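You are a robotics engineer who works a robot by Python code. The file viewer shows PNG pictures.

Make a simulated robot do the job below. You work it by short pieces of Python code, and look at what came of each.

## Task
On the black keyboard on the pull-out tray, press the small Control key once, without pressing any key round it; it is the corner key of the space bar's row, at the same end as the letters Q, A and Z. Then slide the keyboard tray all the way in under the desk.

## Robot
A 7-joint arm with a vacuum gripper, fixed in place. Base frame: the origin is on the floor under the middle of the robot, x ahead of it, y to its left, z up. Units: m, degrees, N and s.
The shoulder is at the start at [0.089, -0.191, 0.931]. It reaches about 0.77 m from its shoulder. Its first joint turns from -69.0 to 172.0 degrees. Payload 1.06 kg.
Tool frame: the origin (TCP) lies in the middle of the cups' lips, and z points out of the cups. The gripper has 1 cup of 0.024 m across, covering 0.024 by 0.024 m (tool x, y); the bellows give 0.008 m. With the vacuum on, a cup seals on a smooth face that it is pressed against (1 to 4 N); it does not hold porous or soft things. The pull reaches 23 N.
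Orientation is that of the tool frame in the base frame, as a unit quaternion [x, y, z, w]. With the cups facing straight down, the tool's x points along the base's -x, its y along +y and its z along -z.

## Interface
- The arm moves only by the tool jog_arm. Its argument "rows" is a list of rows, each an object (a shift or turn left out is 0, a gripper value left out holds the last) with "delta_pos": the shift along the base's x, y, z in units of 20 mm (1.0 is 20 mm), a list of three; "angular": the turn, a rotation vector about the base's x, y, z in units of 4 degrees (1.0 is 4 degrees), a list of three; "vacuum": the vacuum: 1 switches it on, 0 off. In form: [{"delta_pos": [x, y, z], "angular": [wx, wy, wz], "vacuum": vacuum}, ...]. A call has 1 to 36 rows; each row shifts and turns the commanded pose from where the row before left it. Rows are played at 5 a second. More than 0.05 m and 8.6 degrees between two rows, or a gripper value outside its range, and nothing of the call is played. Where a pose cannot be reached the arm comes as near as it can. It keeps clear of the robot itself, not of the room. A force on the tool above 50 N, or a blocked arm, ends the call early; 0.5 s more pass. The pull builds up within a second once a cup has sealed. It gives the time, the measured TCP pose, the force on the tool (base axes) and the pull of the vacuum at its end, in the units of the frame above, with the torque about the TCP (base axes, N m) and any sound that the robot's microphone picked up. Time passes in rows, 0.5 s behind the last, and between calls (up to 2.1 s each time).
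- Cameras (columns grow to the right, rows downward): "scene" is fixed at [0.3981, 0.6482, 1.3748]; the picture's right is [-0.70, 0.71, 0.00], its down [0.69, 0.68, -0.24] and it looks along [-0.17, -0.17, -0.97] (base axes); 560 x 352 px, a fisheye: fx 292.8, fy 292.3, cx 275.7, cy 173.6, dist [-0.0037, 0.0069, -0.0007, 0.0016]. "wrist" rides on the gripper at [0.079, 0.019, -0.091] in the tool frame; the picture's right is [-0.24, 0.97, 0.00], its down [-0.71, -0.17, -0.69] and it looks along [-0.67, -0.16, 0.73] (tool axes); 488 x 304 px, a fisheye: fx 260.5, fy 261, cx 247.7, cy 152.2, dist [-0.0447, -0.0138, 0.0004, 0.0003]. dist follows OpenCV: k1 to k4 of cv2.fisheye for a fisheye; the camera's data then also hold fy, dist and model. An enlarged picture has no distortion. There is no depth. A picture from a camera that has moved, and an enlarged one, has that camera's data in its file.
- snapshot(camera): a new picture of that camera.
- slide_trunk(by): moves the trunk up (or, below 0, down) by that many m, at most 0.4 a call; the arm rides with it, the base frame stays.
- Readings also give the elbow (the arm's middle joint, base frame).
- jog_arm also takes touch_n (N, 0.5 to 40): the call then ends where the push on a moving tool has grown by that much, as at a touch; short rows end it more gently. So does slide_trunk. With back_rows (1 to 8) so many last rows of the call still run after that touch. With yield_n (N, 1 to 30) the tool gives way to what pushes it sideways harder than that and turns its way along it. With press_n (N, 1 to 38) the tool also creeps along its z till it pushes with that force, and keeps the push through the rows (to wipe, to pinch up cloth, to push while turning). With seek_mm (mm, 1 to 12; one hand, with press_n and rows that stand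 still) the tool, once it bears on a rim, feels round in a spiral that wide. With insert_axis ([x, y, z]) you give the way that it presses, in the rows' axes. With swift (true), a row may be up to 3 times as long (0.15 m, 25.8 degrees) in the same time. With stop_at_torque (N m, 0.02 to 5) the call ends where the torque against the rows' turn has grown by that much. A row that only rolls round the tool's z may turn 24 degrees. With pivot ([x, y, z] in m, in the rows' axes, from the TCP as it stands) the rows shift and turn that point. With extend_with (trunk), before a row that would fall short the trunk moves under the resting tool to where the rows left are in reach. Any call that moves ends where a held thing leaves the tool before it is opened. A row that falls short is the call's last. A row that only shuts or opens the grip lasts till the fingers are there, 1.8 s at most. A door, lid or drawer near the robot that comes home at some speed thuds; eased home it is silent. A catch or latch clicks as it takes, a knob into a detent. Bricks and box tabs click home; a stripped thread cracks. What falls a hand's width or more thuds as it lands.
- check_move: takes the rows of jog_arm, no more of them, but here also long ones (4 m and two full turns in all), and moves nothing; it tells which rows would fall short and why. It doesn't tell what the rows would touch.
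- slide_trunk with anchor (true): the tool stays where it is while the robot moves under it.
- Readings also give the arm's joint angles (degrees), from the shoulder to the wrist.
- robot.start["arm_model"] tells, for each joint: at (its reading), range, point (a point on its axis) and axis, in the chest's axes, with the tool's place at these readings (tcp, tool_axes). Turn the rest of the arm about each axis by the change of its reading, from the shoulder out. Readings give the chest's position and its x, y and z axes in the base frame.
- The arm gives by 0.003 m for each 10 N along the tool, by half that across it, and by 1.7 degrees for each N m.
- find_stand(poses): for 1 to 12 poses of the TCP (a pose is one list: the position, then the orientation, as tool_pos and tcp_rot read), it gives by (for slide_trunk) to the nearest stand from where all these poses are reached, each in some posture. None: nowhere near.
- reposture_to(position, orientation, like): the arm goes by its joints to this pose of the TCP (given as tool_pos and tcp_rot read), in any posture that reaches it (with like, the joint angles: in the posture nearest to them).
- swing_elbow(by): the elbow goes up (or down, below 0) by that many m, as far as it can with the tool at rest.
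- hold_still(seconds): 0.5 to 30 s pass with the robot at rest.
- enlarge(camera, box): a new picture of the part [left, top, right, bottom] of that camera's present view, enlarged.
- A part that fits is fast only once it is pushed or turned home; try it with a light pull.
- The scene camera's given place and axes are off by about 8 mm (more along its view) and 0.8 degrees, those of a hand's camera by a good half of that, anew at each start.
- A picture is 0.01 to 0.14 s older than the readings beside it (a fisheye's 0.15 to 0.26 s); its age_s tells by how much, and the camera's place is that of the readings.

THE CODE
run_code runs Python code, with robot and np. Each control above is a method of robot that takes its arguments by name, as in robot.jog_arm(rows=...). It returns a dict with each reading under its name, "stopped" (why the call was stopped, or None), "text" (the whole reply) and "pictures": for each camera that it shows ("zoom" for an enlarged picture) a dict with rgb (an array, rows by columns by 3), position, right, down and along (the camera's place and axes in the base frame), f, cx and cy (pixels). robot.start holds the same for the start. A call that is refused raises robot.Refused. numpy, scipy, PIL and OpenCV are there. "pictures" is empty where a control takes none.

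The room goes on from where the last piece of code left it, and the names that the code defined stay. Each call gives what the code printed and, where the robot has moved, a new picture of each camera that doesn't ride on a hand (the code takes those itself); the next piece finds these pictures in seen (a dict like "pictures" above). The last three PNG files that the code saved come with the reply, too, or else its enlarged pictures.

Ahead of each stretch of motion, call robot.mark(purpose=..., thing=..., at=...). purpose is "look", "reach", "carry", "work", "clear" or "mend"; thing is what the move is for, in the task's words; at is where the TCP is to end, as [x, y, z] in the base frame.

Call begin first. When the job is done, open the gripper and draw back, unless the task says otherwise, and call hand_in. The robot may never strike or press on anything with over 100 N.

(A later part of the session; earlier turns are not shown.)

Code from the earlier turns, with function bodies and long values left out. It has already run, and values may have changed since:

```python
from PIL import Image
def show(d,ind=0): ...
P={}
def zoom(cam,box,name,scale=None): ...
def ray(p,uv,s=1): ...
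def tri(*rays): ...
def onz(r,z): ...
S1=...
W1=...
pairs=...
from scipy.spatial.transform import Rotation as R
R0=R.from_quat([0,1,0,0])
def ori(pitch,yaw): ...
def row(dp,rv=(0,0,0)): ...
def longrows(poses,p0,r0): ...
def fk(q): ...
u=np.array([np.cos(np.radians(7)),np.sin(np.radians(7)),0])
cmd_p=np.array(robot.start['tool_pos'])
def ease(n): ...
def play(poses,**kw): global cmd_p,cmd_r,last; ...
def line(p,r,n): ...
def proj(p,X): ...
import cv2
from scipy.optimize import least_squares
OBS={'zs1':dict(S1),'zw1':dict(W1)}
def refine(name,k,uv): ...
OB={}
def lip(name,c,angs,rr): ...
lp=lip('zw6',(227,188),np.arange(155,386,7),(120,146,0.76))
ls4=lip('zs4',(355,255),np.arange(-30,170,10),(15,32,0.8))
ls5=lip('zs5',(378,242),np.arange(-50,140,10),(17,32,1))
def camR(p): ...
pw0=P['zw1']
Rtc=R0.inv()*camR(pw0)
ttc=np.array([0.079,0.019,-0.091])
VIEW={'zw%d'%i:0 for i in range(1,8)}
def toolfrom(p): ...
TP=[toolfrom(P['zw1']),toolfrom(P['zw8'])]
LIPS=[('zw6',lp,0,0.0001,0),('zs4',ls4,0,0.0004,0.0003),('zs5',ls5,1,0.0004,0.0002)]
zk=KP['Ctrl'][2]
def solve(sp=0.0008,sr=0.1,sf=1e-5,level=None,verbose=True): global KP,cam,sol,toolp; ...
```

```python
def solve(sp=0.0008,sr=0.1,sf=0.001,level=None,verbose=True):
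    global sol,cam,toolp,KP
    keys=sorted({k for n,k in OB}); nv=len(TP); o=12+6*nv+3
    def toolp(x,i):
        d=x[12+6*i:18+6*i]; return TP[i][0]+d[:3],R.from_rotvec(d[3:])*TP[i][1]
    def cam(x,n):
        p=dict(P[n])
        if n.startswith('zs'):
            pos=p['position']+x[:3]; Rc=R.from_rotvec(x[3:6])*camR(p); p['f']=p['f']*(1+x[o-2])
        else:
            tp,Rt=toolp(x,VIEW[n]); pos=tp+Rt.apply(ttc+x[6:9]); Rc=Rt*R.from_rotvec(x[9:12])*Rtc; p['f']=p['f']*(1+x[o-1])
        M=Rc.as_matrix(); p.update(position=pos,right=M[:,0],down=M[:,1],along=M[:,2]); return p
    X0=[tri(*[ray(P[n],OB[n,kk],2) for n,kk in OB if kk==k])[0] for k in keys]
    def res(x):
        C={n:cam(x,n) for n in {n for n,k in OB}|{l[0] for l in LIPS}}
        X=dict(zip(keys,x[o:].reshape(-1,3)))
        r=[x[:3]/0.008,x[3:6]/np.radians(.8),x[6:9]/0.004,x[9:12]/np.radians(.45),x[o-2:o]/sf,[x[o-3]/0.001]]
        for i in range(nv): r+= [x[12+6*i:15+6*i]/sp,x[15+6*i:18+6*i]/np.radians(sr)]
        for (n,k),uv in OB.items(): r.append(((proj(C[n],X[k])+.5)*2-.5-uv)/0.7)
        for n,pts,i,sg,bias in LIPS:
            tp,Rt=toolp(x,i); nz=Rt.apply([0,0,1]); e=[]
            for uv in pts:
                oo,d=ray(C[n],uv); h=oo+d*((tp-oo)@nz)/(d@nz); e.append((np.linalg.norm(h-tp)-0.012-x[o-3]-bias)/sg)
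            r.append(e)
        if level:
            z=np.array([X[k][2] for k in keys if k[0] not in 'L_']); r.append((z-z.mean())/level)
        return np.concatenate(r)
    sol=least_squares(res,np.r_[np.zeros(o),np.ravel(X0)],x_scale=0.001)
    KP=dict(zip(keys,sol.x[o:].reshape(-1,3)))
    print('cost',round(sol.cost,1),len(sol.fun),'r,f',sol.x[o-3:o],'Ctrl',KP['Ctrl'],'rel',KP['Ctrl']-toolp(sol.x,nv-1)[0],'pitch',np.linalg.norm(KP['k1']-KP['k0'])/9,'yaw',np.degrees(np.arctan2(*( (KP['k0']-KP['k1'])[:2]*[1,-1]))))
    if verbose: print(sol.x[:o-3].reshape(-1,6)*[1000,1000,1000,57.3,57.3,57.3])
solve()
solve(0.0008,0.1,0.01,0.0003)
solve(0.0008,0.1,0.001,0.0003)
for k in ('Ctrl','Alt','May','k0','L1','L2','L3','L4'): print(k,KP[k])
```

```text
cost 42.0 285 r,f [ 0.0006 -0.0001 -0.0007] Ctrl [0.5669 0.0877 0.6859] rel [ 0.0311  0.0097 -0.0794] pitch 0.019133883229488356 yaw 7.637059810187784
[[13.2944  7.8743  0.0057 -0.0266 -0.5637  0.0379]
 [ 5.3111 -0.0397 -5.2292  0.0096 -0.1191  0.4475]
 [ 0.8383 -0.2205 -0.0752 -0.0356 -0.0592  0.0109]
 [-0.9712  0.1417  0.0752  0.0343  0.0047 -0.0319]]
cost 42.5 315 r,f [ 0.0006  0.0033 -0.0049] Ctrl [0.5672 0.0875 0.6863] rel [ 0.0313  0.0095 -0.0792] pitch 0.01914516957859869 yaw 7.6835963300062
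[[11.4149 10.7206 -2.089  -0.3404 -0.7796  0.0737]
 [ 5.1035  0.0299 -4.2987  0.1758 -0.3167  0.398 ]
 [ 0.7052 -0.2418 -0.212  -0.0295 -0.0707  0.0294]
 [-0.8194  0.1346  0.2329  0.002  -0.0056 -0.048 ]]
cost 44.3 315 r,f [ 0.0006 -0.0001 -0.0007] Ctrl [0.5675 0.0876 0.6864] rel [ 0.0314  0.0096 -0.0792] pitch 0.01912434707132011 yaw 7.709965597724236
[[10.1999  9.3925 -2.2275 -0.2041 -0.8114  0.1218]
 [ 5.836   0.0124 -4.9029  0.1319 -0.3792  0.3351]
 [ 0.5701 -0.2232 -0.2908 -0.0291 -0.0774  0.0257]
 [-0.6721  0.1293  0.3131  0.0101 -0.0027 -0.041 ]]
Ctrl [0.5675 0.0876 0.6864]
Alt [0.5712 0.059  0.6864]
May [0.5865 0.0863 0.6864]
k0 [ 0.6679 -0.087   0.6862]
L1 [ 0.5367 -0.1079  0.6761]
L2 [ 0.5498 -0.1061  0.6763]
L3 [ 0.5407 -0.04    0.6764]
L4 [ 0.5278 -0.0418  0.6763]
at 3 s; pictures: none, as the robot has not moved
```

```python
yaw=7.7;u=np.array([np.cos(np.radians(yaw)),np.sin(np.radians(yaw)),0]);v=np.array([-u[1],u[0],0])
tgt=KP['Ctrl']-0.0065*u+0.003*v+[0,0,0.012]; print(tgt)
robot.mark(purpose='reach',thing='Control key',at=[float(a) for a in tgt])
play(line(tgt,R0,8))
zoom('wrist',[200,90,310,200],'zw12',2); VIEW['zw12']=2
zoom('wrist',[40,120,200,260],'zw13',2); VIEW['zw13']=2
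zoom('scene',[80,115,118,153],'zs6',2)
print(toolfrom(P['zw12'])[0])
```

```text
[0.5606 0.0897 0.6984]
t: 5.3
tool_pos: [0.5605, 0.0891, 0.6983]
tcp_rot: [0.0, 1.0, 0.0, 0.0]
ft_force: [-0.1, 0.3, -0.1]
moment: [-0.04, 0.0, -0.02]
pull: 0.0
joint angles: [124.2, -7.0, -97.0, 37.3, -86.6, 83.5, -135.6]
elbow: [0.3833, -0.1257, 0.9113]
joints allow a turn about the tool's z of: [300.0, -30.0]
trunk travel left (down, up): [-0.221, 0.272]
chest position: [0.0744, 0.0009, 0.9418]
chest axes: [[0.7952, 0.0, -0.6063], [0.0, 1.0, 0.0], [0.6063, 0.0, 0.7952]]
zw12 4.26 times; it has an f, cx and cy of its own {'position': array([0.4826, 0.1091, 0.7881]), 'right': array([ 0.2372,  0.9715, -0.0001]), 'down': array([ 0.7069, -0.1726,  0.6859]), 'along': array([ 0.6663, -0.1628, -0.7276]), 'f': 1110.3, 'cx': 210.2, 'cy': 277.1, 'age_s': 0.159, 'rgb': (488, 488, 3)}
zw13 1.80 times; it has an f, cx and cy of its own {'position': array([0.4826, 0.1091, 0.7881]), 'right': array([ 0.2372,  0.9715, -0.0001]), 'down': array([ 0.7069, -0.1726,  0.6859]), 'along': array([ 0.6663, -0.1628, -0.7276]), 'f': 467.6, 'cx': 575.2, 'cy': 134.6, 'age_s': 0.159, 'rgb': (488, 488, 3)}
zs6 7.13 times; it has an f, cx and cy of its own {'position': array([0.3981, 0.6482, 1.3748]), 'right': array([-0.7017,  0.7125,  0.    ]), 'down': array([ 0.6909,  0.6804, -0.2443]), 'along': array([-0.1741, -0.1714, -0.9697]), 'f': 2089.0, 'cx': 1744.7, 'cy': 613.0, 'age_s': 0.191, 'rgb': (560, 560, 3)}
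[0.5617 0.09   0.6972]
at 5 s; pictures: scene, zw12.png, zw13.png, zs6.png
```

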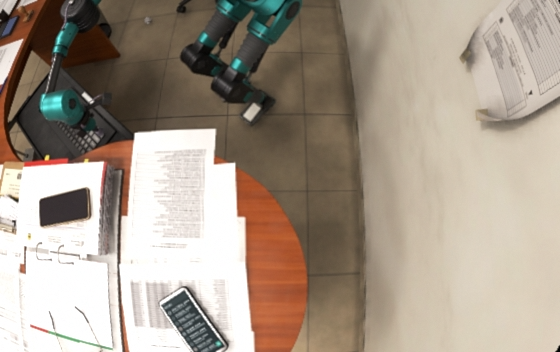

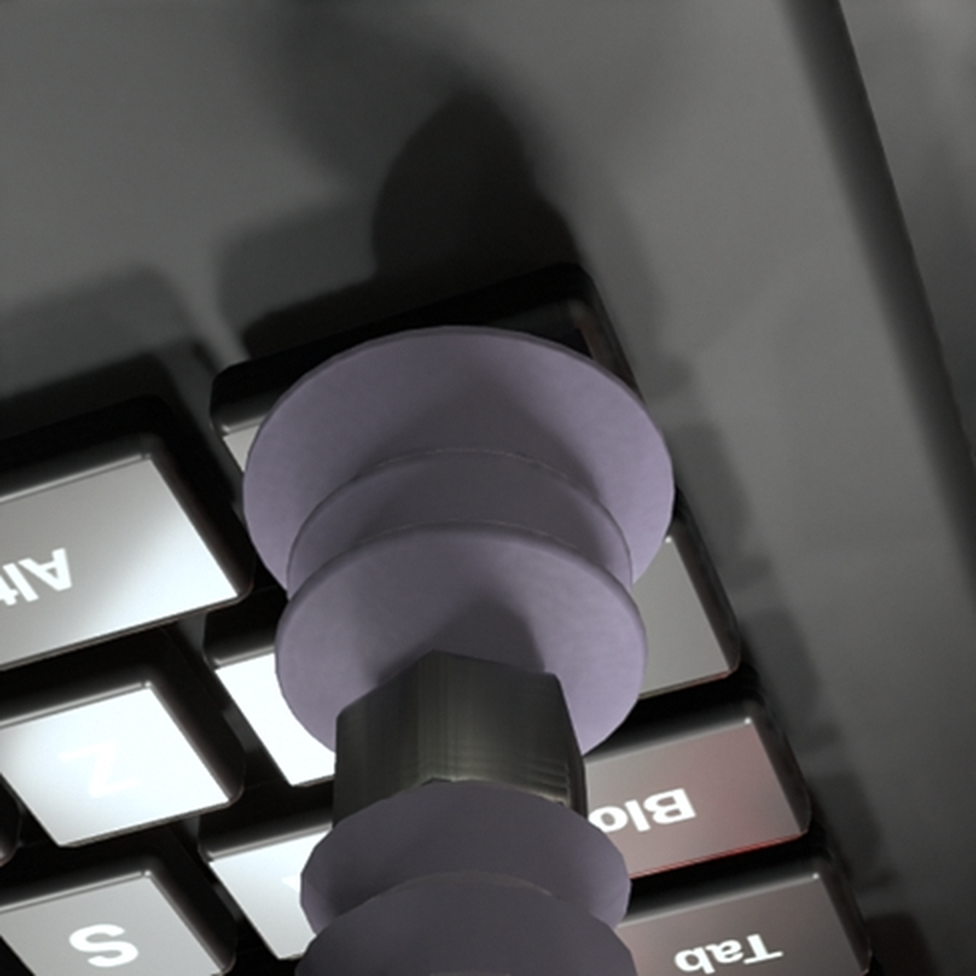

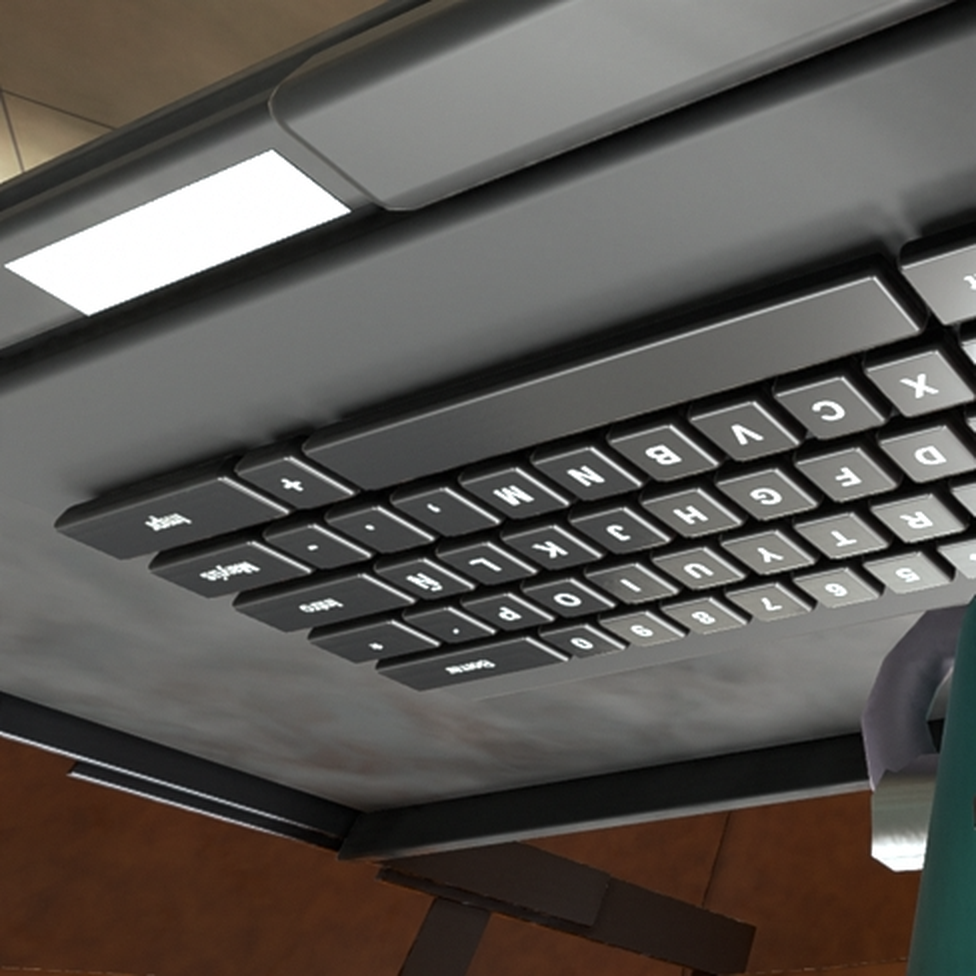

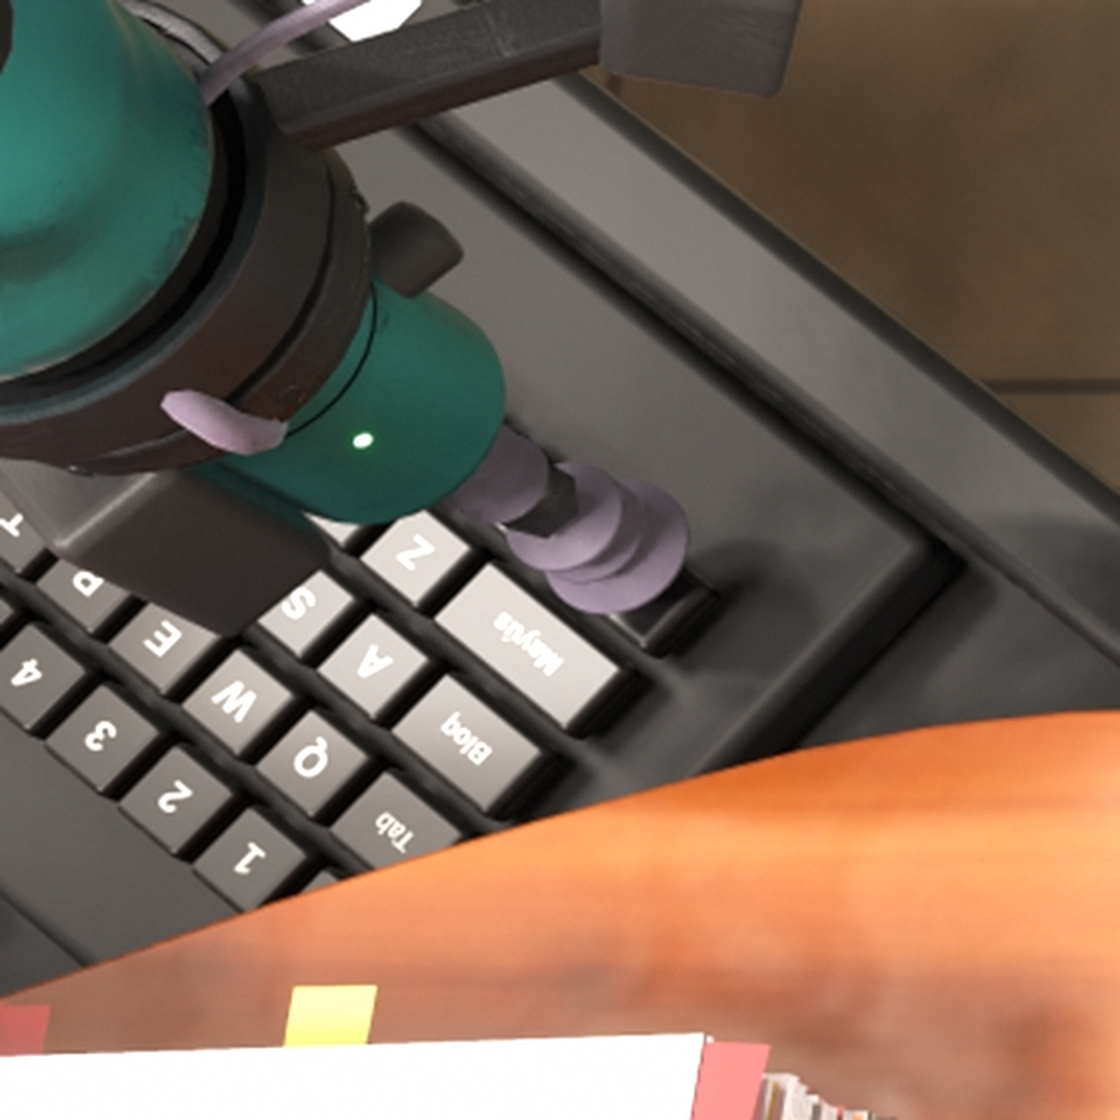

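```python
TP.append(toolfrom(P['zw12']))
new={'zw12':dict(S=(104,945),Tab=(728,955)),'zw13':dict(X=(919,386),C=(828,411),V=(744,434),B=(664,455),G=(765,496),D=(930,455),plus=(292,484),L1=(4,266),L2=(88,315),L3=(351,210),L4=(274,149)),
 'zs6':dict(Z=(415,553),A=(374,661),Q=(311,759),k1=(249,858),W=(235,701))}
def refine(name,k,uv):
    p=P[name];g=p['rgb'].astype(float).mean(2)
    X=onz(ray(p,uv,2),0.684); hw=0.0105 if k in('May',) else 0.008 if k in('Bloq','Ctrl','Tab','Alt') else 0.0048
    a,b=np.meshgrid(np.arange(-0.0046,0.0046,0.0001),np.arange(-hw,hw,0.0001))
    XX=X+a[...,None]*u+b[...,None]*v; d=XX-p['position']; zz=d@p['along']
    mx=p['cx']+p['f']*(d@p['right'])/zz; my=p['cy']+p['f']*(d@p['down'])/zz
    im=cv2.remap(g.astype(np.float32),mx.astype(np.float32),my.astype(np.float32),cv2.INTER_LINEAR)
    bg=np.median(im); wgt=np.clip(im-(bg+0.35*(im.max()-bg)),0,None)
    Xc=(XX*wgt[...,None]).sum((0,1))/wgt.sum()
    return (proj(p,Xc)+0.5)*2-0.5
for n,d in new.items():
    for k,uv in d.items():
        OB[n,k]=np.array(uv,float) if k[0]=='L' else refine(n,k,uv)
        if np.linalg.norm(OB[n,k]-uv)>5: print(n,k,OB[n,k]-uv)
ls6=lip('zs6',(309,272),np.arange(-50,140,10),(24,44,1))
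LIPS.append(('zs6',ls6,2,0.0003,0.0001))
solve(0.0008,0.1,0.001,0.0003)
tp2=toolp(sol.x,2)[0]; d=tp2-KP['Ctrl']; print('cup rel to Ctrl (u,v,z)',d@u,d@v,d[2],tp2)
zk=KP['Ctrl'][2]
B=np.array([u,v,[0,0,1]])
for nm,uv in dict(ctrl_fl=(213,425),ctrl_fr=(590,305),alt_fr=(160,440),alt_br=(245,598),may_fl=(205,655),may_fr=(680,520),may_br=(738,672)).items(): print(nm,B@(onz(ray(cam(sol.x,'zw12'),uv,2),zk)-tp2))
# keyboard body's top corner
print('body corner',tri(ray(cam(sol.x,'zs6'),(920,538),2),ray(cam(sol.x,'zw1'),(607,210),2),ray(cam(sol.x,'zw8'),(868,5),2)))
print('key lower corner',tri(ray(cam(sol.x,'zs6'),(718,597),2),ray(cam(sol.x,'zw10'),(672,288),2),ray(cam(sol.x,'zw12'),(582,264),2)))
```

```text
zw12 Tab [-5.9354 -0.6496]
cost 105.8 376 r,f [ 0.0007 -0.     -0.0003] Ctrl [0.5664 0.0876 0.6877] rel [ 0.0044 -0.0027 -0.0092] pitch 0.01904827291618395 yaw 7.543059005066297
[[13.5294  7.6389 -4.6681 -0.2711 -0.6694 -0.0543]
 [ 6.1304  0.0675 -5.4618  0.0619 -0.3292  0.3933]
 [ 0.6775 -0.3462 -0.6816  0.0412 -0.09    0.0506]
 [-1.1112 -0.0018  1.032   0.0313  0.0261 -0.0598]
 [ 0.2985  0.2716 -0.3037 -0.1269 -0.0089 -0.0092]]
cup rel to Ctrl (u,v,z) -0.004028062979835527 0.0032566394260554257 0.009166346243021928 [0.562  0.0903 0.6969]
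ctrl_fl [-0.0036 -0.0149 -0.0092]
ctrl_fr [-0.0038  0.0099 -0.0092]
alt_fr [-0.0037 -0.0185 -0.0092]
alt_br [ 0.0109 -0.0194 -0.0092]
may_fl [ 0.0149 -0.0243 -0.0092]
may_fr [ 0.0148  0.0097 -0.0092]
may_br [ 0.03    0.0092 -0.0092]
body corner (array([0.5274, 0.1118, 0.6782]), [np.float64(0.0006811619744132223), np.float64(0.00013013392458332187), np.float64(0.0007837159081753989)])
key lower corner (array([0.5577, 0.0993, 0.6829]), [np.float64(0.000351856558345707), np.float64(0.00016162336742097007), np.float64(0.00024069563417884908)])
at 5 s; pictures: none, as the robot has not moved
```

```python
pp=cmd_p-0.0025*u
robot.mark(purpose='work',thing='Control key',at=[float(pp[0]),float(pp[1]),0.682])
poses=[(cmd_p-0.0015*u+[0,0,-0.0015],R0),(pp+[0,0,-0.0035],R0)]
poses+=[(pp+[0,0,-0.0035-0.0024*i],R0) for i in range(1,8)]
e=poses[-1][0]
poses+=[(e+[0,0,0.02],R0),(e+[0,0,0.035],R0)]
r=play(poses,touch_n=3.5,back_rows=2)
print({k:v_ for k,v_ in r.items() if k not in('text','pictures')})
zoom('wrist',[200,70,310,180],'zw14',2)
zoom('scene',[48,90,118,160],'zs7',2)
```

```text
t: 8.4
tool_pos: [0.5587, 0.0878, 0.6972]
tcp_rot: [0.0, 1.0, 0.0, 0.001]
ft_force: [-0.2, 0.1, -0.5]
moment: [0.0, 0.03, -0.02]
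pull: 0.2
joint angles: [124.1, -6.4, -97.0, 38.7, -86.9, 83.3, -134.8]
elbow: [0.3872, -0.1306, 0.9103]
joints allow a turn about the tool's z of: [300.0, -30.0]
a touch in row 10; it went on from row 11
trunk travel left (down, up): [-0.22, 0.273]
chest position: [0.0744, 0.0009, 0.9418]
chest axes: [[0.7952, 0.0, -0.6064], [0.0, 1.0, 0.0], [0.6064, 0.0, 0.7952]]
heard: click
{'stopped': None, 't': 8.4, 'tool_pos': [0.5587, 0.0878, 0.6972], 'tcp_rot': [0.0, 1.0, 0.0, 0.001], 'ft_force': [-0.2, 0.1, -0.5], 'moment': [0.0, 0.03, -0.02], 'pull': 0.2, 'joint angles': [124.1, -6.4, -97.0, 38.7, -86.9, 83.3, -134.8], 'elbow': [0.3872, -0.1306, 0.9103], "joints allow a turn about the tool's z of": [300.0, -30.0], 'a touch in row 10; it went on from row 11': '', 'trunk travel left (down, up)': [-0.22, 0.273], 'chest position': [0.0744, 0.0009, 0.9418], 'chest axes': [[0.7952, 0.0, -0.6064], [0.0, 1.0, 0.0], [0.6064, 0.0, 0.7952]], 'heard': 'click'}
zw14 4.18 times; it has an f, cx and cy of its own {'position': array([0.4811, 0.1082, 0.7864]), 'right': array([0.2355, 0.9718, 0.0007]), 'down': array([ 0.7068, -0.1718,  0.6862]), 'along': array([ 0.667 , -0.1611, -0.7274]), 'f': 1089.2, 'cx': 210.3, 'cy': 366.9, 'age_s': 0.187, 'rgb': (488, 488, 3)}
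zs7 4.52 times; it has an f, cx and cy of its own {'position': array([0.3981, 0.6482, 1.3748]), 'right': array([-0.7017,  0.7125,  0.    ]), 'down': array([ 0.6909,  0.6804, -0.2443]), 'along': array([-0.1741, -0.1714, -0.9697]), 'f': 1322.2, 'cx': 1350.7, 'cy': 562.5, 'age_s': 0.185, 'rgb': (560, 560, 3)}
at 8 s; pictures: scene, zw14.png, zs7.png
```

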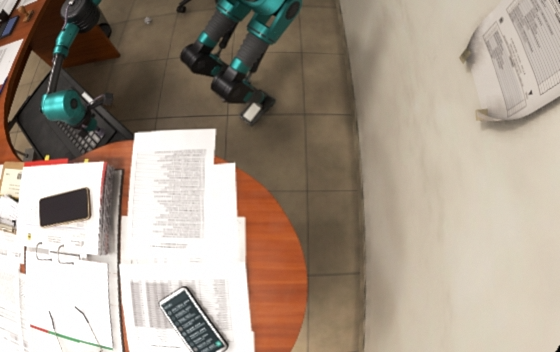

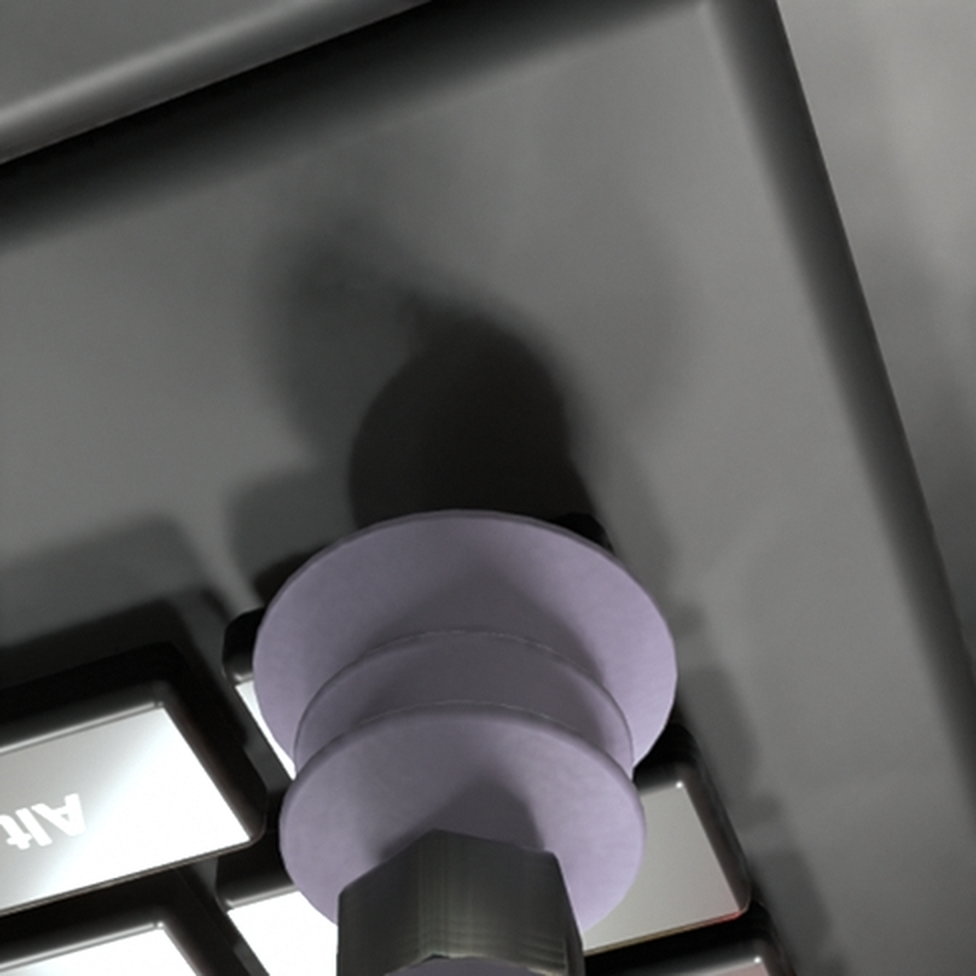

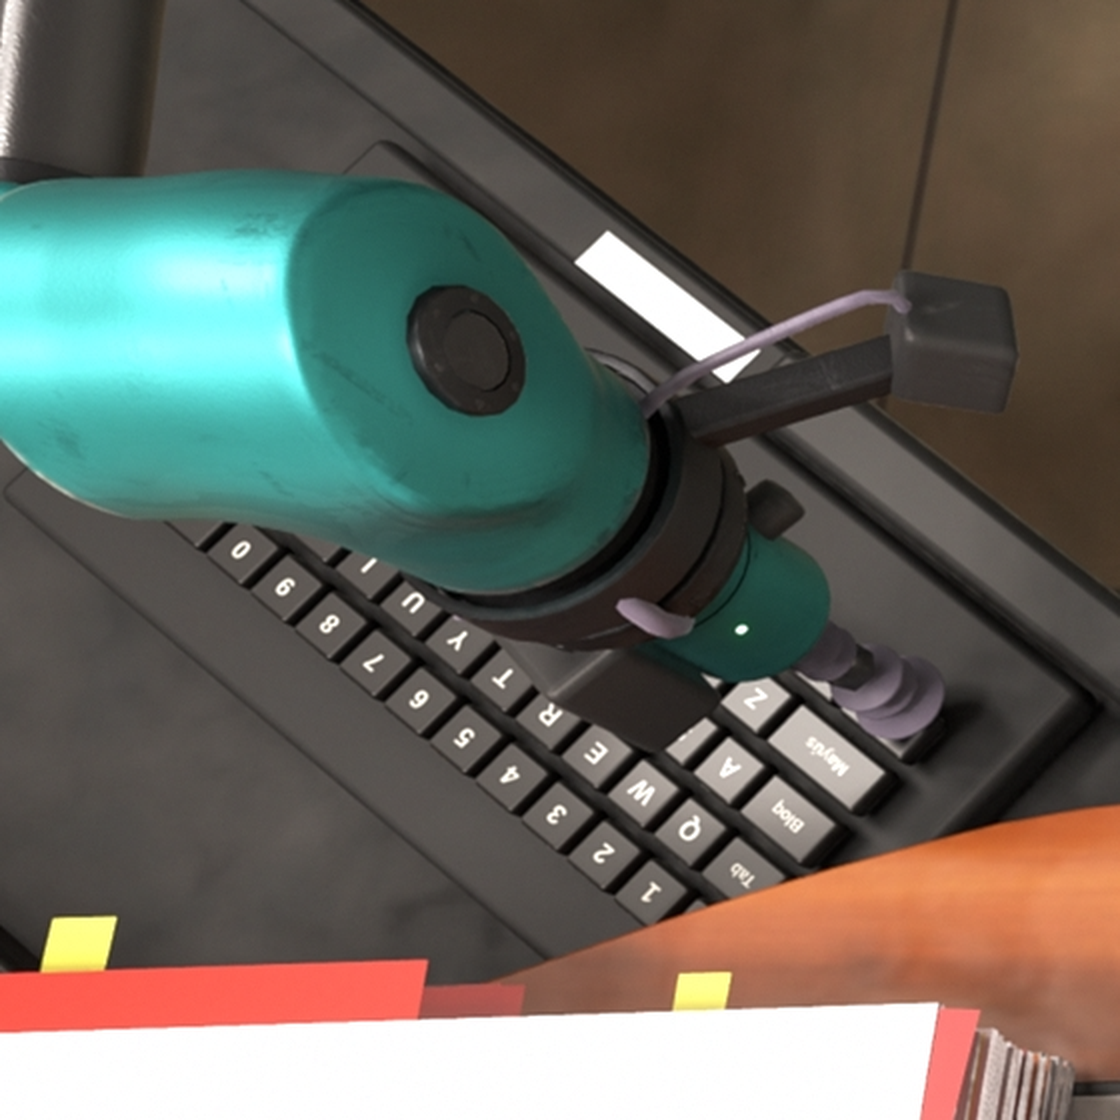

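```python
cmd_p=np.array([0.5585,0.0888,0.697]); cmd_r=R0
# profiles across the tray's front edge, as angle in the (u,z) plane
Lc=(KP['L1']+KP['L4'])/2; print('label front edge',B@Lc)
strips=[]
for n in ('zw5','zw9','zs1'):
    p=cam(sol.x,n); print(n,B@p['position'])
    a,b=np.meshgrid(np.arange(-0.045,0.01,0.00006),np.arange(-0.008,0.008,0.00006))
    XX=Lc+a[...,None]*u+b[...,None]*v; d=XX-p['position']; zz=d@p['along']
    mx=p['cx']+p['f']*(d@p['right'])/zz; my=p['cy']+p['f']*(d@p['down'])/zz
    im=cv2.remap(p['rgb'],mx.astype(np.float32),my.astype(np.float32),cv2.INTER_CUBIC)
    im=(np.clip(im/140.,0,1)**0.6*255).astype(np.uint8)
    for t in range(-45,10,5):
        x=int((t/1000+0.045)/0.00006); cv2.line(im,(x,0),(x,15),(255,255,0),1); cv2.putText(im,str(t),(x,30),0,0.5,(255,255,0))
    strips.append(im)
Image.fromarray(np.vstack(strips)).save('strips.png')
for k,(a,b) in pairs.items(): 
    x,e=tri(ray(cam(sol.x,'zs2'),a,2),ray(cam(sol.x,'zw3'),b,2)); print(k,x,B@x,round(e[0],4))
for uv in [(224,460),(201,655),(228,812),(295,945),(385,1045),(470,1105)]: print('desk',B@onz(ray(cam(sol.x,'zs2'),uv,2),0.755))
print('left corner',B@onz(ray(cam(sol.x,'zw4'),(513,415),2),0.66))
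```

```text
label front edge [ 0.5163 -0.1447  0.6776]
zw5 [ 0.2954 -0.0981  1.0543]
zw9 [0.4594 0.0357 0.8627]
zs1 [0.4958 0.5948 1.3701]
rail_front [ 0.6004 -0.3526  0.6761] [ 0.5478 -0.4299  0.6761] 0.0003
rail2_front [ 0.725  -0.34    0.6793] [ 0.6729 -0.4341  0.6793] 0.0004
kb_corner [ 0.5658 -0.1824  0.6766] [ 0.5363 -0.2566  0.6766] 0.0008
pad_back_corner [ 0.5799 -0.3419  0.6739] [ 0.5288 -0.4165  0.6739] 0.0001
tray_back_in [ 0.8202 -0.3236  0.6634] [ 0.7695 -0.4306  0.6634] 0.0014
pen_tip [ 0.7466 -0.4529  0.7535] [ 0.6792 -0.5488  0.7535] 0.0003
front_corner [ 0.5614 -0.3542  0.6633] [ 0.5089 -0.4263  0.6633] 0.0007
desk [ 0.6899 -0.5036  0.755 ]
desk [ 0.7565 -0.4254  0.755 ]
desk [ 0.7951 -0.3501  0.755 ]
desk [ 0.8151 -0.2742  0.755 ]
desk [ 0.8197 -0.206   0.755 ]
desk [ 0.8147 -0.1558  0.755 ]
left corner [0.513  0.1352 0.66  ]
at 8 s; pictures: strips.png
```

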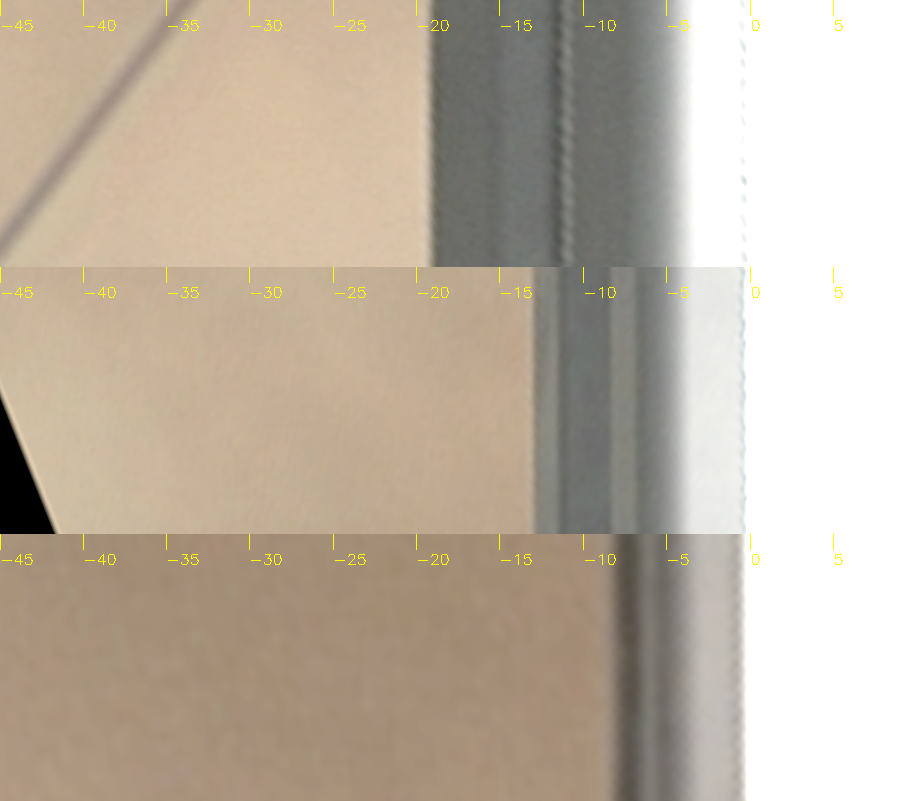

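```python
yaw=7.55;u=np.array([np.cos(np.radians(yaw)),np.sin(np.radians(yaw)),0]);v=np.array([-u[1],u[0],0]);B=np.array([u,v,[0,0,1]])
print(B@Lc)
def W(a,b,z): return a*u+b*v+np.array([0,0,z])
def bez(pts,r1,n):
    pts=np.array(pts); rv=(r1*cmd_r.inv()).as_rotvec(); out=[]
    for s in ease(n):
        q=pts.copy()
        while len(q)>1: q=q[:-1]*(1-s)+q[1:]*s
        out.append((q[0],R.from_rotvec(rv*s)*cmd_r))
    return out
for pitch,yw in ((60,yaw),(65,yaw),(70,0),(75,0),(75,-5),(80,-8)):
    r1=ori(pitch,yw); zc=0.659; vc=-0.15
    app=bez([cmd_p,cmd_p+[-0.04,-0.01,0.03],W(0.465,-0.10,0.70),W(0.485,vc,zc)],r1,16)
    ps=app+[(W(a,vc,zc),r1) for a in (0.52,0.56,0.6,0.64,0.68,0.72,0.74,0.75,0.76,0.77,0.78,0.79,0.8)]
    print(pitch,yw,robot.check_move(rows=longrows(ps,cmd_p,cmd_r))['text'][:230])
for p,r_ in app: print(B@p)
```

```text
[ 0.5167 -0.1433  0.6776]
60 7.55 would fall short: row 27, 28, 29 (row 27: the arm is stretched; short by 0.007 m and 0.0 degrees; the last pose is in reach with the trunk moved by -0.15 m; with extend_with the robot looks for a place from which the rows are in r
65 7.55 would fall short: row 15, 27, 28, 29 (row 15: joint 3, 5 at its end (1 is at the shoulder); short by 0.004 m and 1.0 degrees; the last pose is in reach with the trunk moved by -0.1 m; with extend_with the robot looks for a place f
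70 0 would fall short: row 27, 28, 29 (row 27: joint 4 at its end (1 is at the shoulder); short by 0.006 m and 0.0 degrees; the last pose is in reach with the trunk moved by -0.15 m; with extend_with the robot looks for a place from wh
75 0 would fall short: row 27, 28, 29 (row 27: joint 5 at its end (1 is at the shoulder); short by 0.006 m and 0.0 degrees; the last pose is in reach with the trunk moved by -0.1 m; with extend_with the robot looks for a place from whi
75 -5 would fall short: row 27, 28, 29 (row 27: joint 5 at its end (1 is at the shoulder); short by 0.01 m and 0.0 degrees; the last pose is in reach with the trunk moved by -0.15 m; with extend_with the robot looks for a place from whi
80 -8 would fall short: row 26, 27, 28, 29 (row 26: joint 5 at its end (1 is at the shoulder); short by 0.01 m and 0.0 degrees; the last pose is in reach with the trunk moved by -0.15 m; with extend_with the robot looks for a place from
[0.5639 0.0145 0.698 ]
[0.56   0.0135 0.7006]
[0.5536 0.0108 0.7039]
[0.5451 0.0054 0.7071]
[ 0.5351 -0.0035  0.7092]
[ 0.524  -0.0162  0.7097]
[ 0.5128 -0.0322  0.7082]
[ 0.5023 -0.0507  0.7046]
[ 0.4934 -0.0703  0.6992]
[ 0.4868 -0.0898  0.6924]
[ 0.4827 -0.1076  0.6847]
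[ 0.4811 -0.1228  0.677 ]
[ 0.4814 -0.1348  0.67  ]
[ 0.4829 -0.1432  0.6642]
[ 0.4844 -0.1483  0.6604]
[ 0.485 -0.15   0.659]
at 8 s; pictures: scene
```

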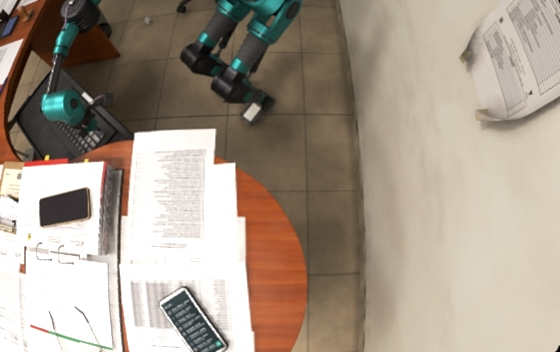

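```python
pitch=65; r1=ori(pitch,4); vc=-0.147; zc=0.659
app=bez([cmd_p,cmd_p+[-0.02,-0.005,0.035],W(0.49,-0.07,0.735),W(0.482,vc,zc+0.07)],r1,16)
c=robot.check_move(rows=longrows(app+[(W(0.482,vc,zc),r1)],cmd_p,cmd_r))['text']; print(c)
if 'fall short' not in c:
    robot.mark(purpose='reach',thing='keyboard tray',at=[float(a) for a in W(0.482,vc,zc)])
    r=play(app)
    print(B@np.array(r['tool_pos']))
    if r['stopped'] is None and np.linalg.norm(np.array(r['tool_pos'])-cmd_p)<0.005:
        last=robot.slide_trunk(by=-0.07); print(last['text']); print(B@np.array(last['tool_pos']))
    w=robot.snapshot(camera='wrist')['pictures']['wrist']
    Image.fromarray(w['rgb']).resize((976,608),Image.LANCZOS).save('w2.png')
    zoom('wrist',[170,70,330,230],'zw15',2)
    zoom('scene',[20,10,180,170],'zs8',2)
```

```text
every row is in reach
t: 12.0
tool_pos: [0.4971, -0.0823, 0.7271]
tcp_rot: [-0.03, 0.842, 0.019, 0.538]
ft_force: [0.3, -0.1, 0.5]
moment: [-0.03, 0.02, 0.01]
pull: 0.0
joint angles: [139.4, 29.9, -119.9, 129.3, -162.6, 83.3, -65.5]
elbow: [0.3614, -0.321, 0.9717]
joints allow a turn about the tool's z of: [240.0, -140.0]
trunk travel left (down, up): [-0.22, 0.273]
chest position: [0.0729, 0.0001, 0.9435]
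chest axes: [[0.7957, 0.0, -0.6058], [0.0, 1.0, -0.0001], [0.6058, 0.0, 0.7957]]
[ 0.482  -0.1469  0.7271]
t: 13.4
tool_pos: [0.4985, -0.0814, 0.6589]
tcp_rot: [-0.03, 0.843, 0.019, 0.536]
ft_force: [0.8, -0.4, -0.3]
moment: [-0.02, 0.0, 0.0]
pull: 0.0
joint angles: [138.8, 34.0, -112.9, 133.8, -163.2, 87.8, -71.5]
elbow: [0.371, -0.3386, 0.8749]
trunk travel left (down, up): [-0.15, 0.343]
chest position: [0.0939, -0.0005, 0.8665]
chest axes: [[0.7471, 0.0, -0.6647], [0.0, 1.0, 0.0], [0.6647, 0.0, 0.7471]]
[ 0.4835 -0.1462  0.6589]
zw15 2.82 times; it has an f, cx and cy of its own {'position': array([ 0.3807, -0.0721,  0.6252]), 'right': array([0.0309, 0.9765, 0.2131]), 'down': array([-0.3063, -0.1937,  0.932 ]), 'along': array([ 0.9514, -0.0941,  0.2931]), 'f': 734.9, 'cx': 236.2, 'cy': 251.0, 'age_s': 0.161, 'rgb': (488, 488, 3)}
zs8 1.79 times; it has an f, cx and cy of its own {'position': array([0.3981, 0.6482, 1.3748]), 'right': array([-0.7017,  0.7125,  0.    ]), 'down': array([ 0.6909,  0.6804, -0.2443]), 'along': array([-0.1741, -0.1714, -0.9697]), 'f': 523.8, 'cx': 737.4, 'cy': 519.5, 'age_s': 0.193, 'rgb': (560, 560, 3)}
at 13 s; pictures: scene, w2.png, zw15.png, zs8.png
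```

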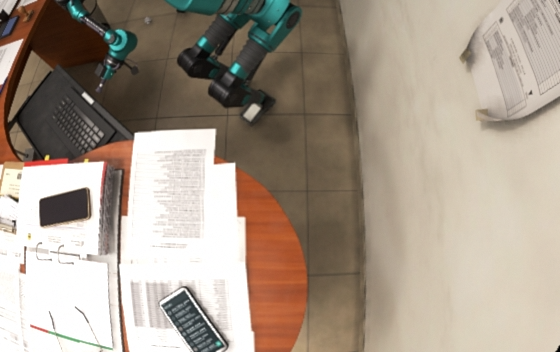

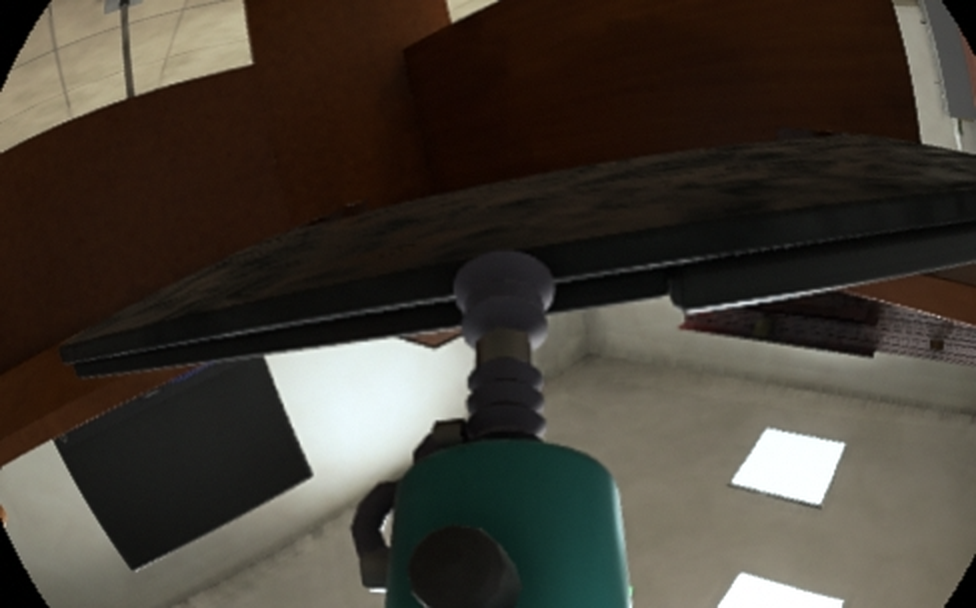

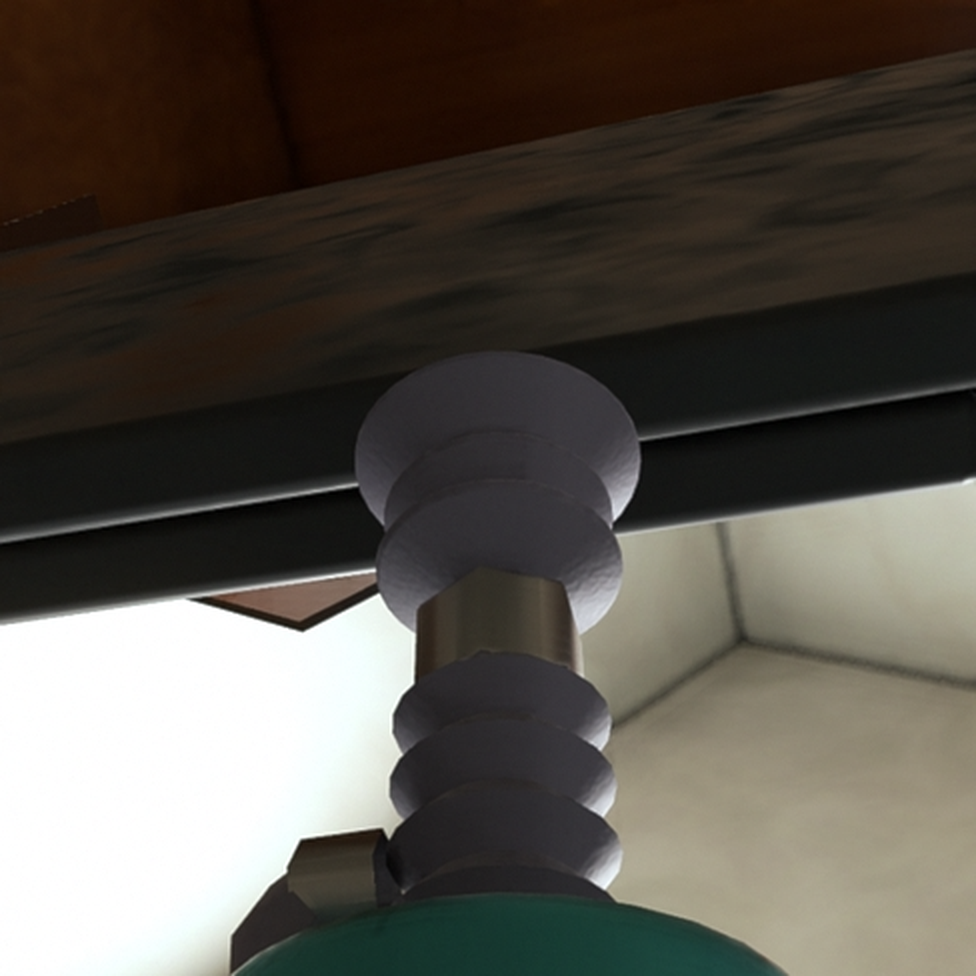

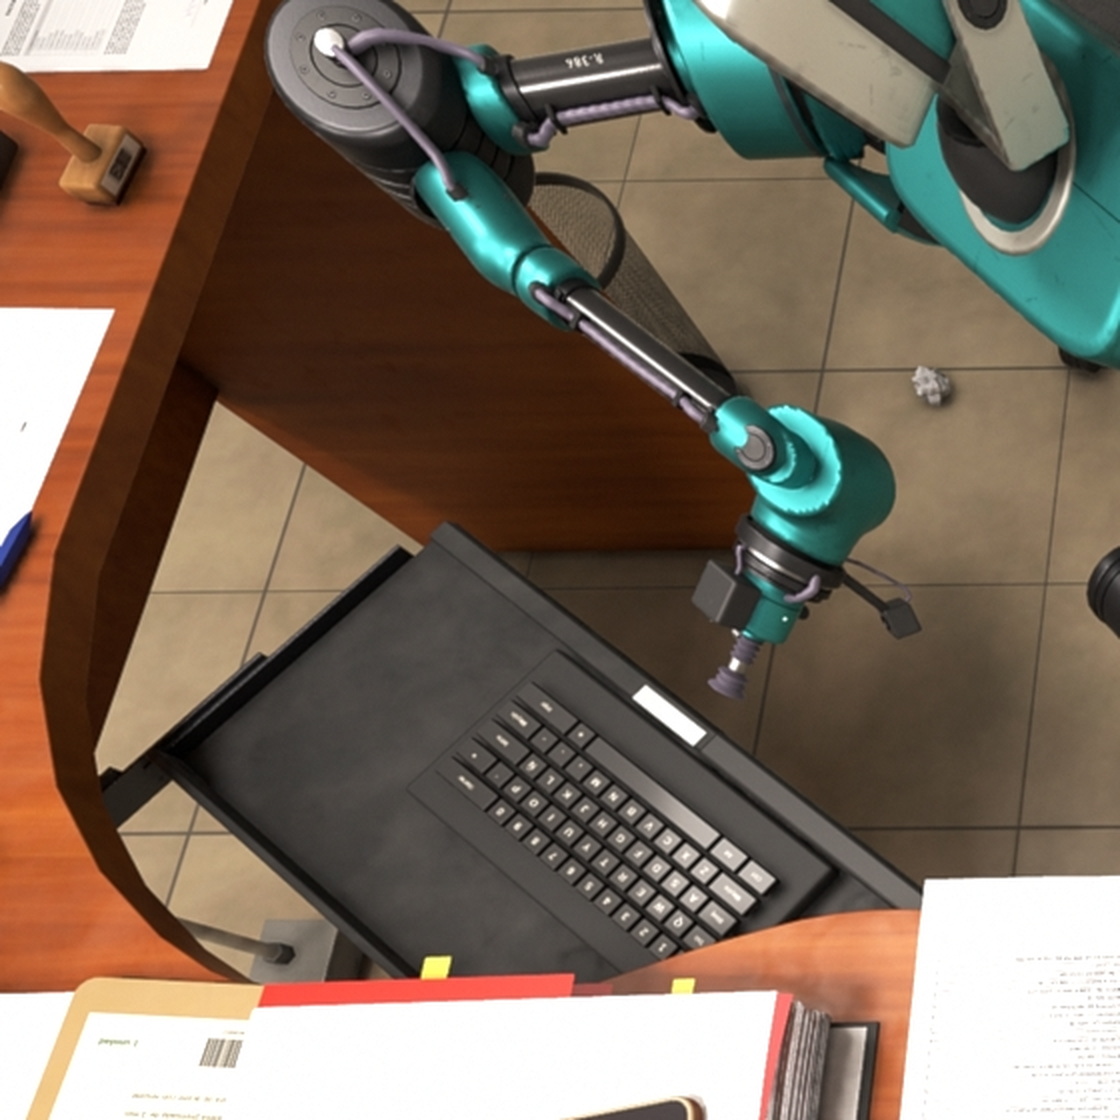

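```python
cmd_p=W(0.4825,vc,zc); cmd_r=r1
def wcam(n):
    p=dict(P[n]); tp,Rt=toolfrom(p); x=sol.x
    M=(Rt*R.from_rotvec(x[9:12])*Rtc).as_matrix(); p.update(position=tp+Rt.apply(ttc+x[6:9]),right=M[:,0],down=M[:,1],along=M[:,2]); return p
def onu(r,a):
    o,d=r; return B@(o+d*(a-o@u)/(d@u))
print('tool',B@toolfrom(P['zw15'])[0])
for uv,a in (((720,315),0.508),((720,428),0.508),((720,520),0.511)): print(onu(ray(wcam('zw15'),uv,2),a))
for pt,yw in ((65,4),(62,2),(60,4)):
    ps=[(W(a,vc,zc),ori(pt,yw)) for a in list(np.arange(0.495,0.75,0.015))+[0.76,0.77,0.78,0.79,0.8,0.81,0.82]]
    print(len(ps),robot.check_move(rows=longrows(ps,cmd_p,cmd_r))['text'])
```

```text
tool [ 0.4825 -0.1474  0.6581]
[ 0.508  -0.1272  0.6539]
[ 0.508  -0.1292  0.6656]
[ 0.511  -0.131   0.6767]
24 would fall short: row 24 (row 24: the arm is stretched; short by 0.006 m and 0.0 degrees; another posture of the arm reaches the last pose; with extend_with the robot looks for a place from which the rows are in reach)
24 would fall short: row 24 (row 24: the arm is stretched; short by 0.009 m and 0.0 degrees; another posture of the arm reaches the last pose; with extend_with the robot looks for a place from which the rows are in reach)
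24 would fall short: row 24 (row 24: joint 4 at its end (1 is at the shoulder); short by 0.01 m and 0.0 degrees; another posture of the arm reaches the last pose; with extend_with the robot looks for a place from which the rows are in reach)
at 13 s; pictures: scene
```

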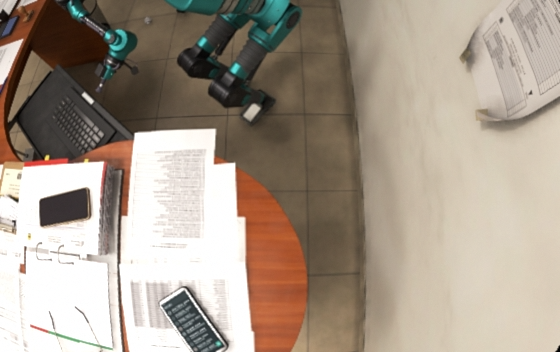

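```python
steps=[4,6,6,5,5,6,8,11]+[14]*11+[12,10,8,6,4]
us=0.4825+np.cumsum(steps)/1000; print(us[-1])
robot.mark(purpose='work',thing='keyboard tray',at=[float(a) for a in W(0.756,vc,zc)])
r=play([(W(a,vc,zc),r1) for a in us])
print(B@np.array(r['tool_pos']),B@np.array(r['ft_force']))
zoom('wrist',[170,70,330,230],'zw16',2)
zoom('scene',[0,70,110,180],'zs9',2)
w=robot.snapshot(camera='wrist')['pictures']['wrist']
Image.fromarray(w['rgb']).resize((976,608),Image.LANCZOS).save('w3.png')
```

```text
0.7275
t: 18.6
tool_pos: [0.7377, -0.0506, 0.6578]
tcp_rot: [-0.03, 0.844, 0.019, 0.536]
ft_force: [-4.1, -0.1, -1.3]
moment: [0.02, -0.03, 0.03]
pull: 0.2
joint angles: [134.8, 16.8, -109.4, 69.2, -150.5, 44.1, -92.5]
elbow: [0.4023, -0.2558, 0.8593]
joints allow a turn about the tool's z of: [290.0, -110.0]
trunk travel left (down, up): [-0.15, 0.343]
chest position: [0.094, 0.0007, 0.8683]
chest axes: [[0.7478, 0.0, -0.6639], [0.0, 1.0, 0.0], [0.6639, 0.0, 0.7478]]
[ 0.7247 -0.1471  0.6578] [-4.0776  0.4396 -1.3   ]
zw16 2.82 times; it has an f, cx and cy of its own {'position': array([ 0.621 , -0.0393,  0.6245]), 'right': array([0.029 , 0.977 , 0.2115]), 'down': array([-0.305 , -0.1928,  0.9326]), 'along': array([ 0.9519, -0.0914,  0.2924]), 'f': 734.9, 'cx': 236.2, 'cy': 251.0, 'age_s': 0.162, 'rgb': (488, 488, 3)}
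zs9 2.31 times; it has an f, cx and cy of its own {'position': array([0.3981, 0.6482, 1.3748]), 'right': array([-0.7017,  0.7125,  0.    ]), 'down': array([ 0.6909,  0.6804, -0.2443]), 'along': array([-0.1741, -0.1714, -0.9697]), 'f': 676.4, 'cx': 989.8, 'cy': 455.4, 'age_s': 0.194, 'rgb': (560, 560, 3)}
at 19 s; pictures: scene, zw16.png, zs9.png, w3.png
```

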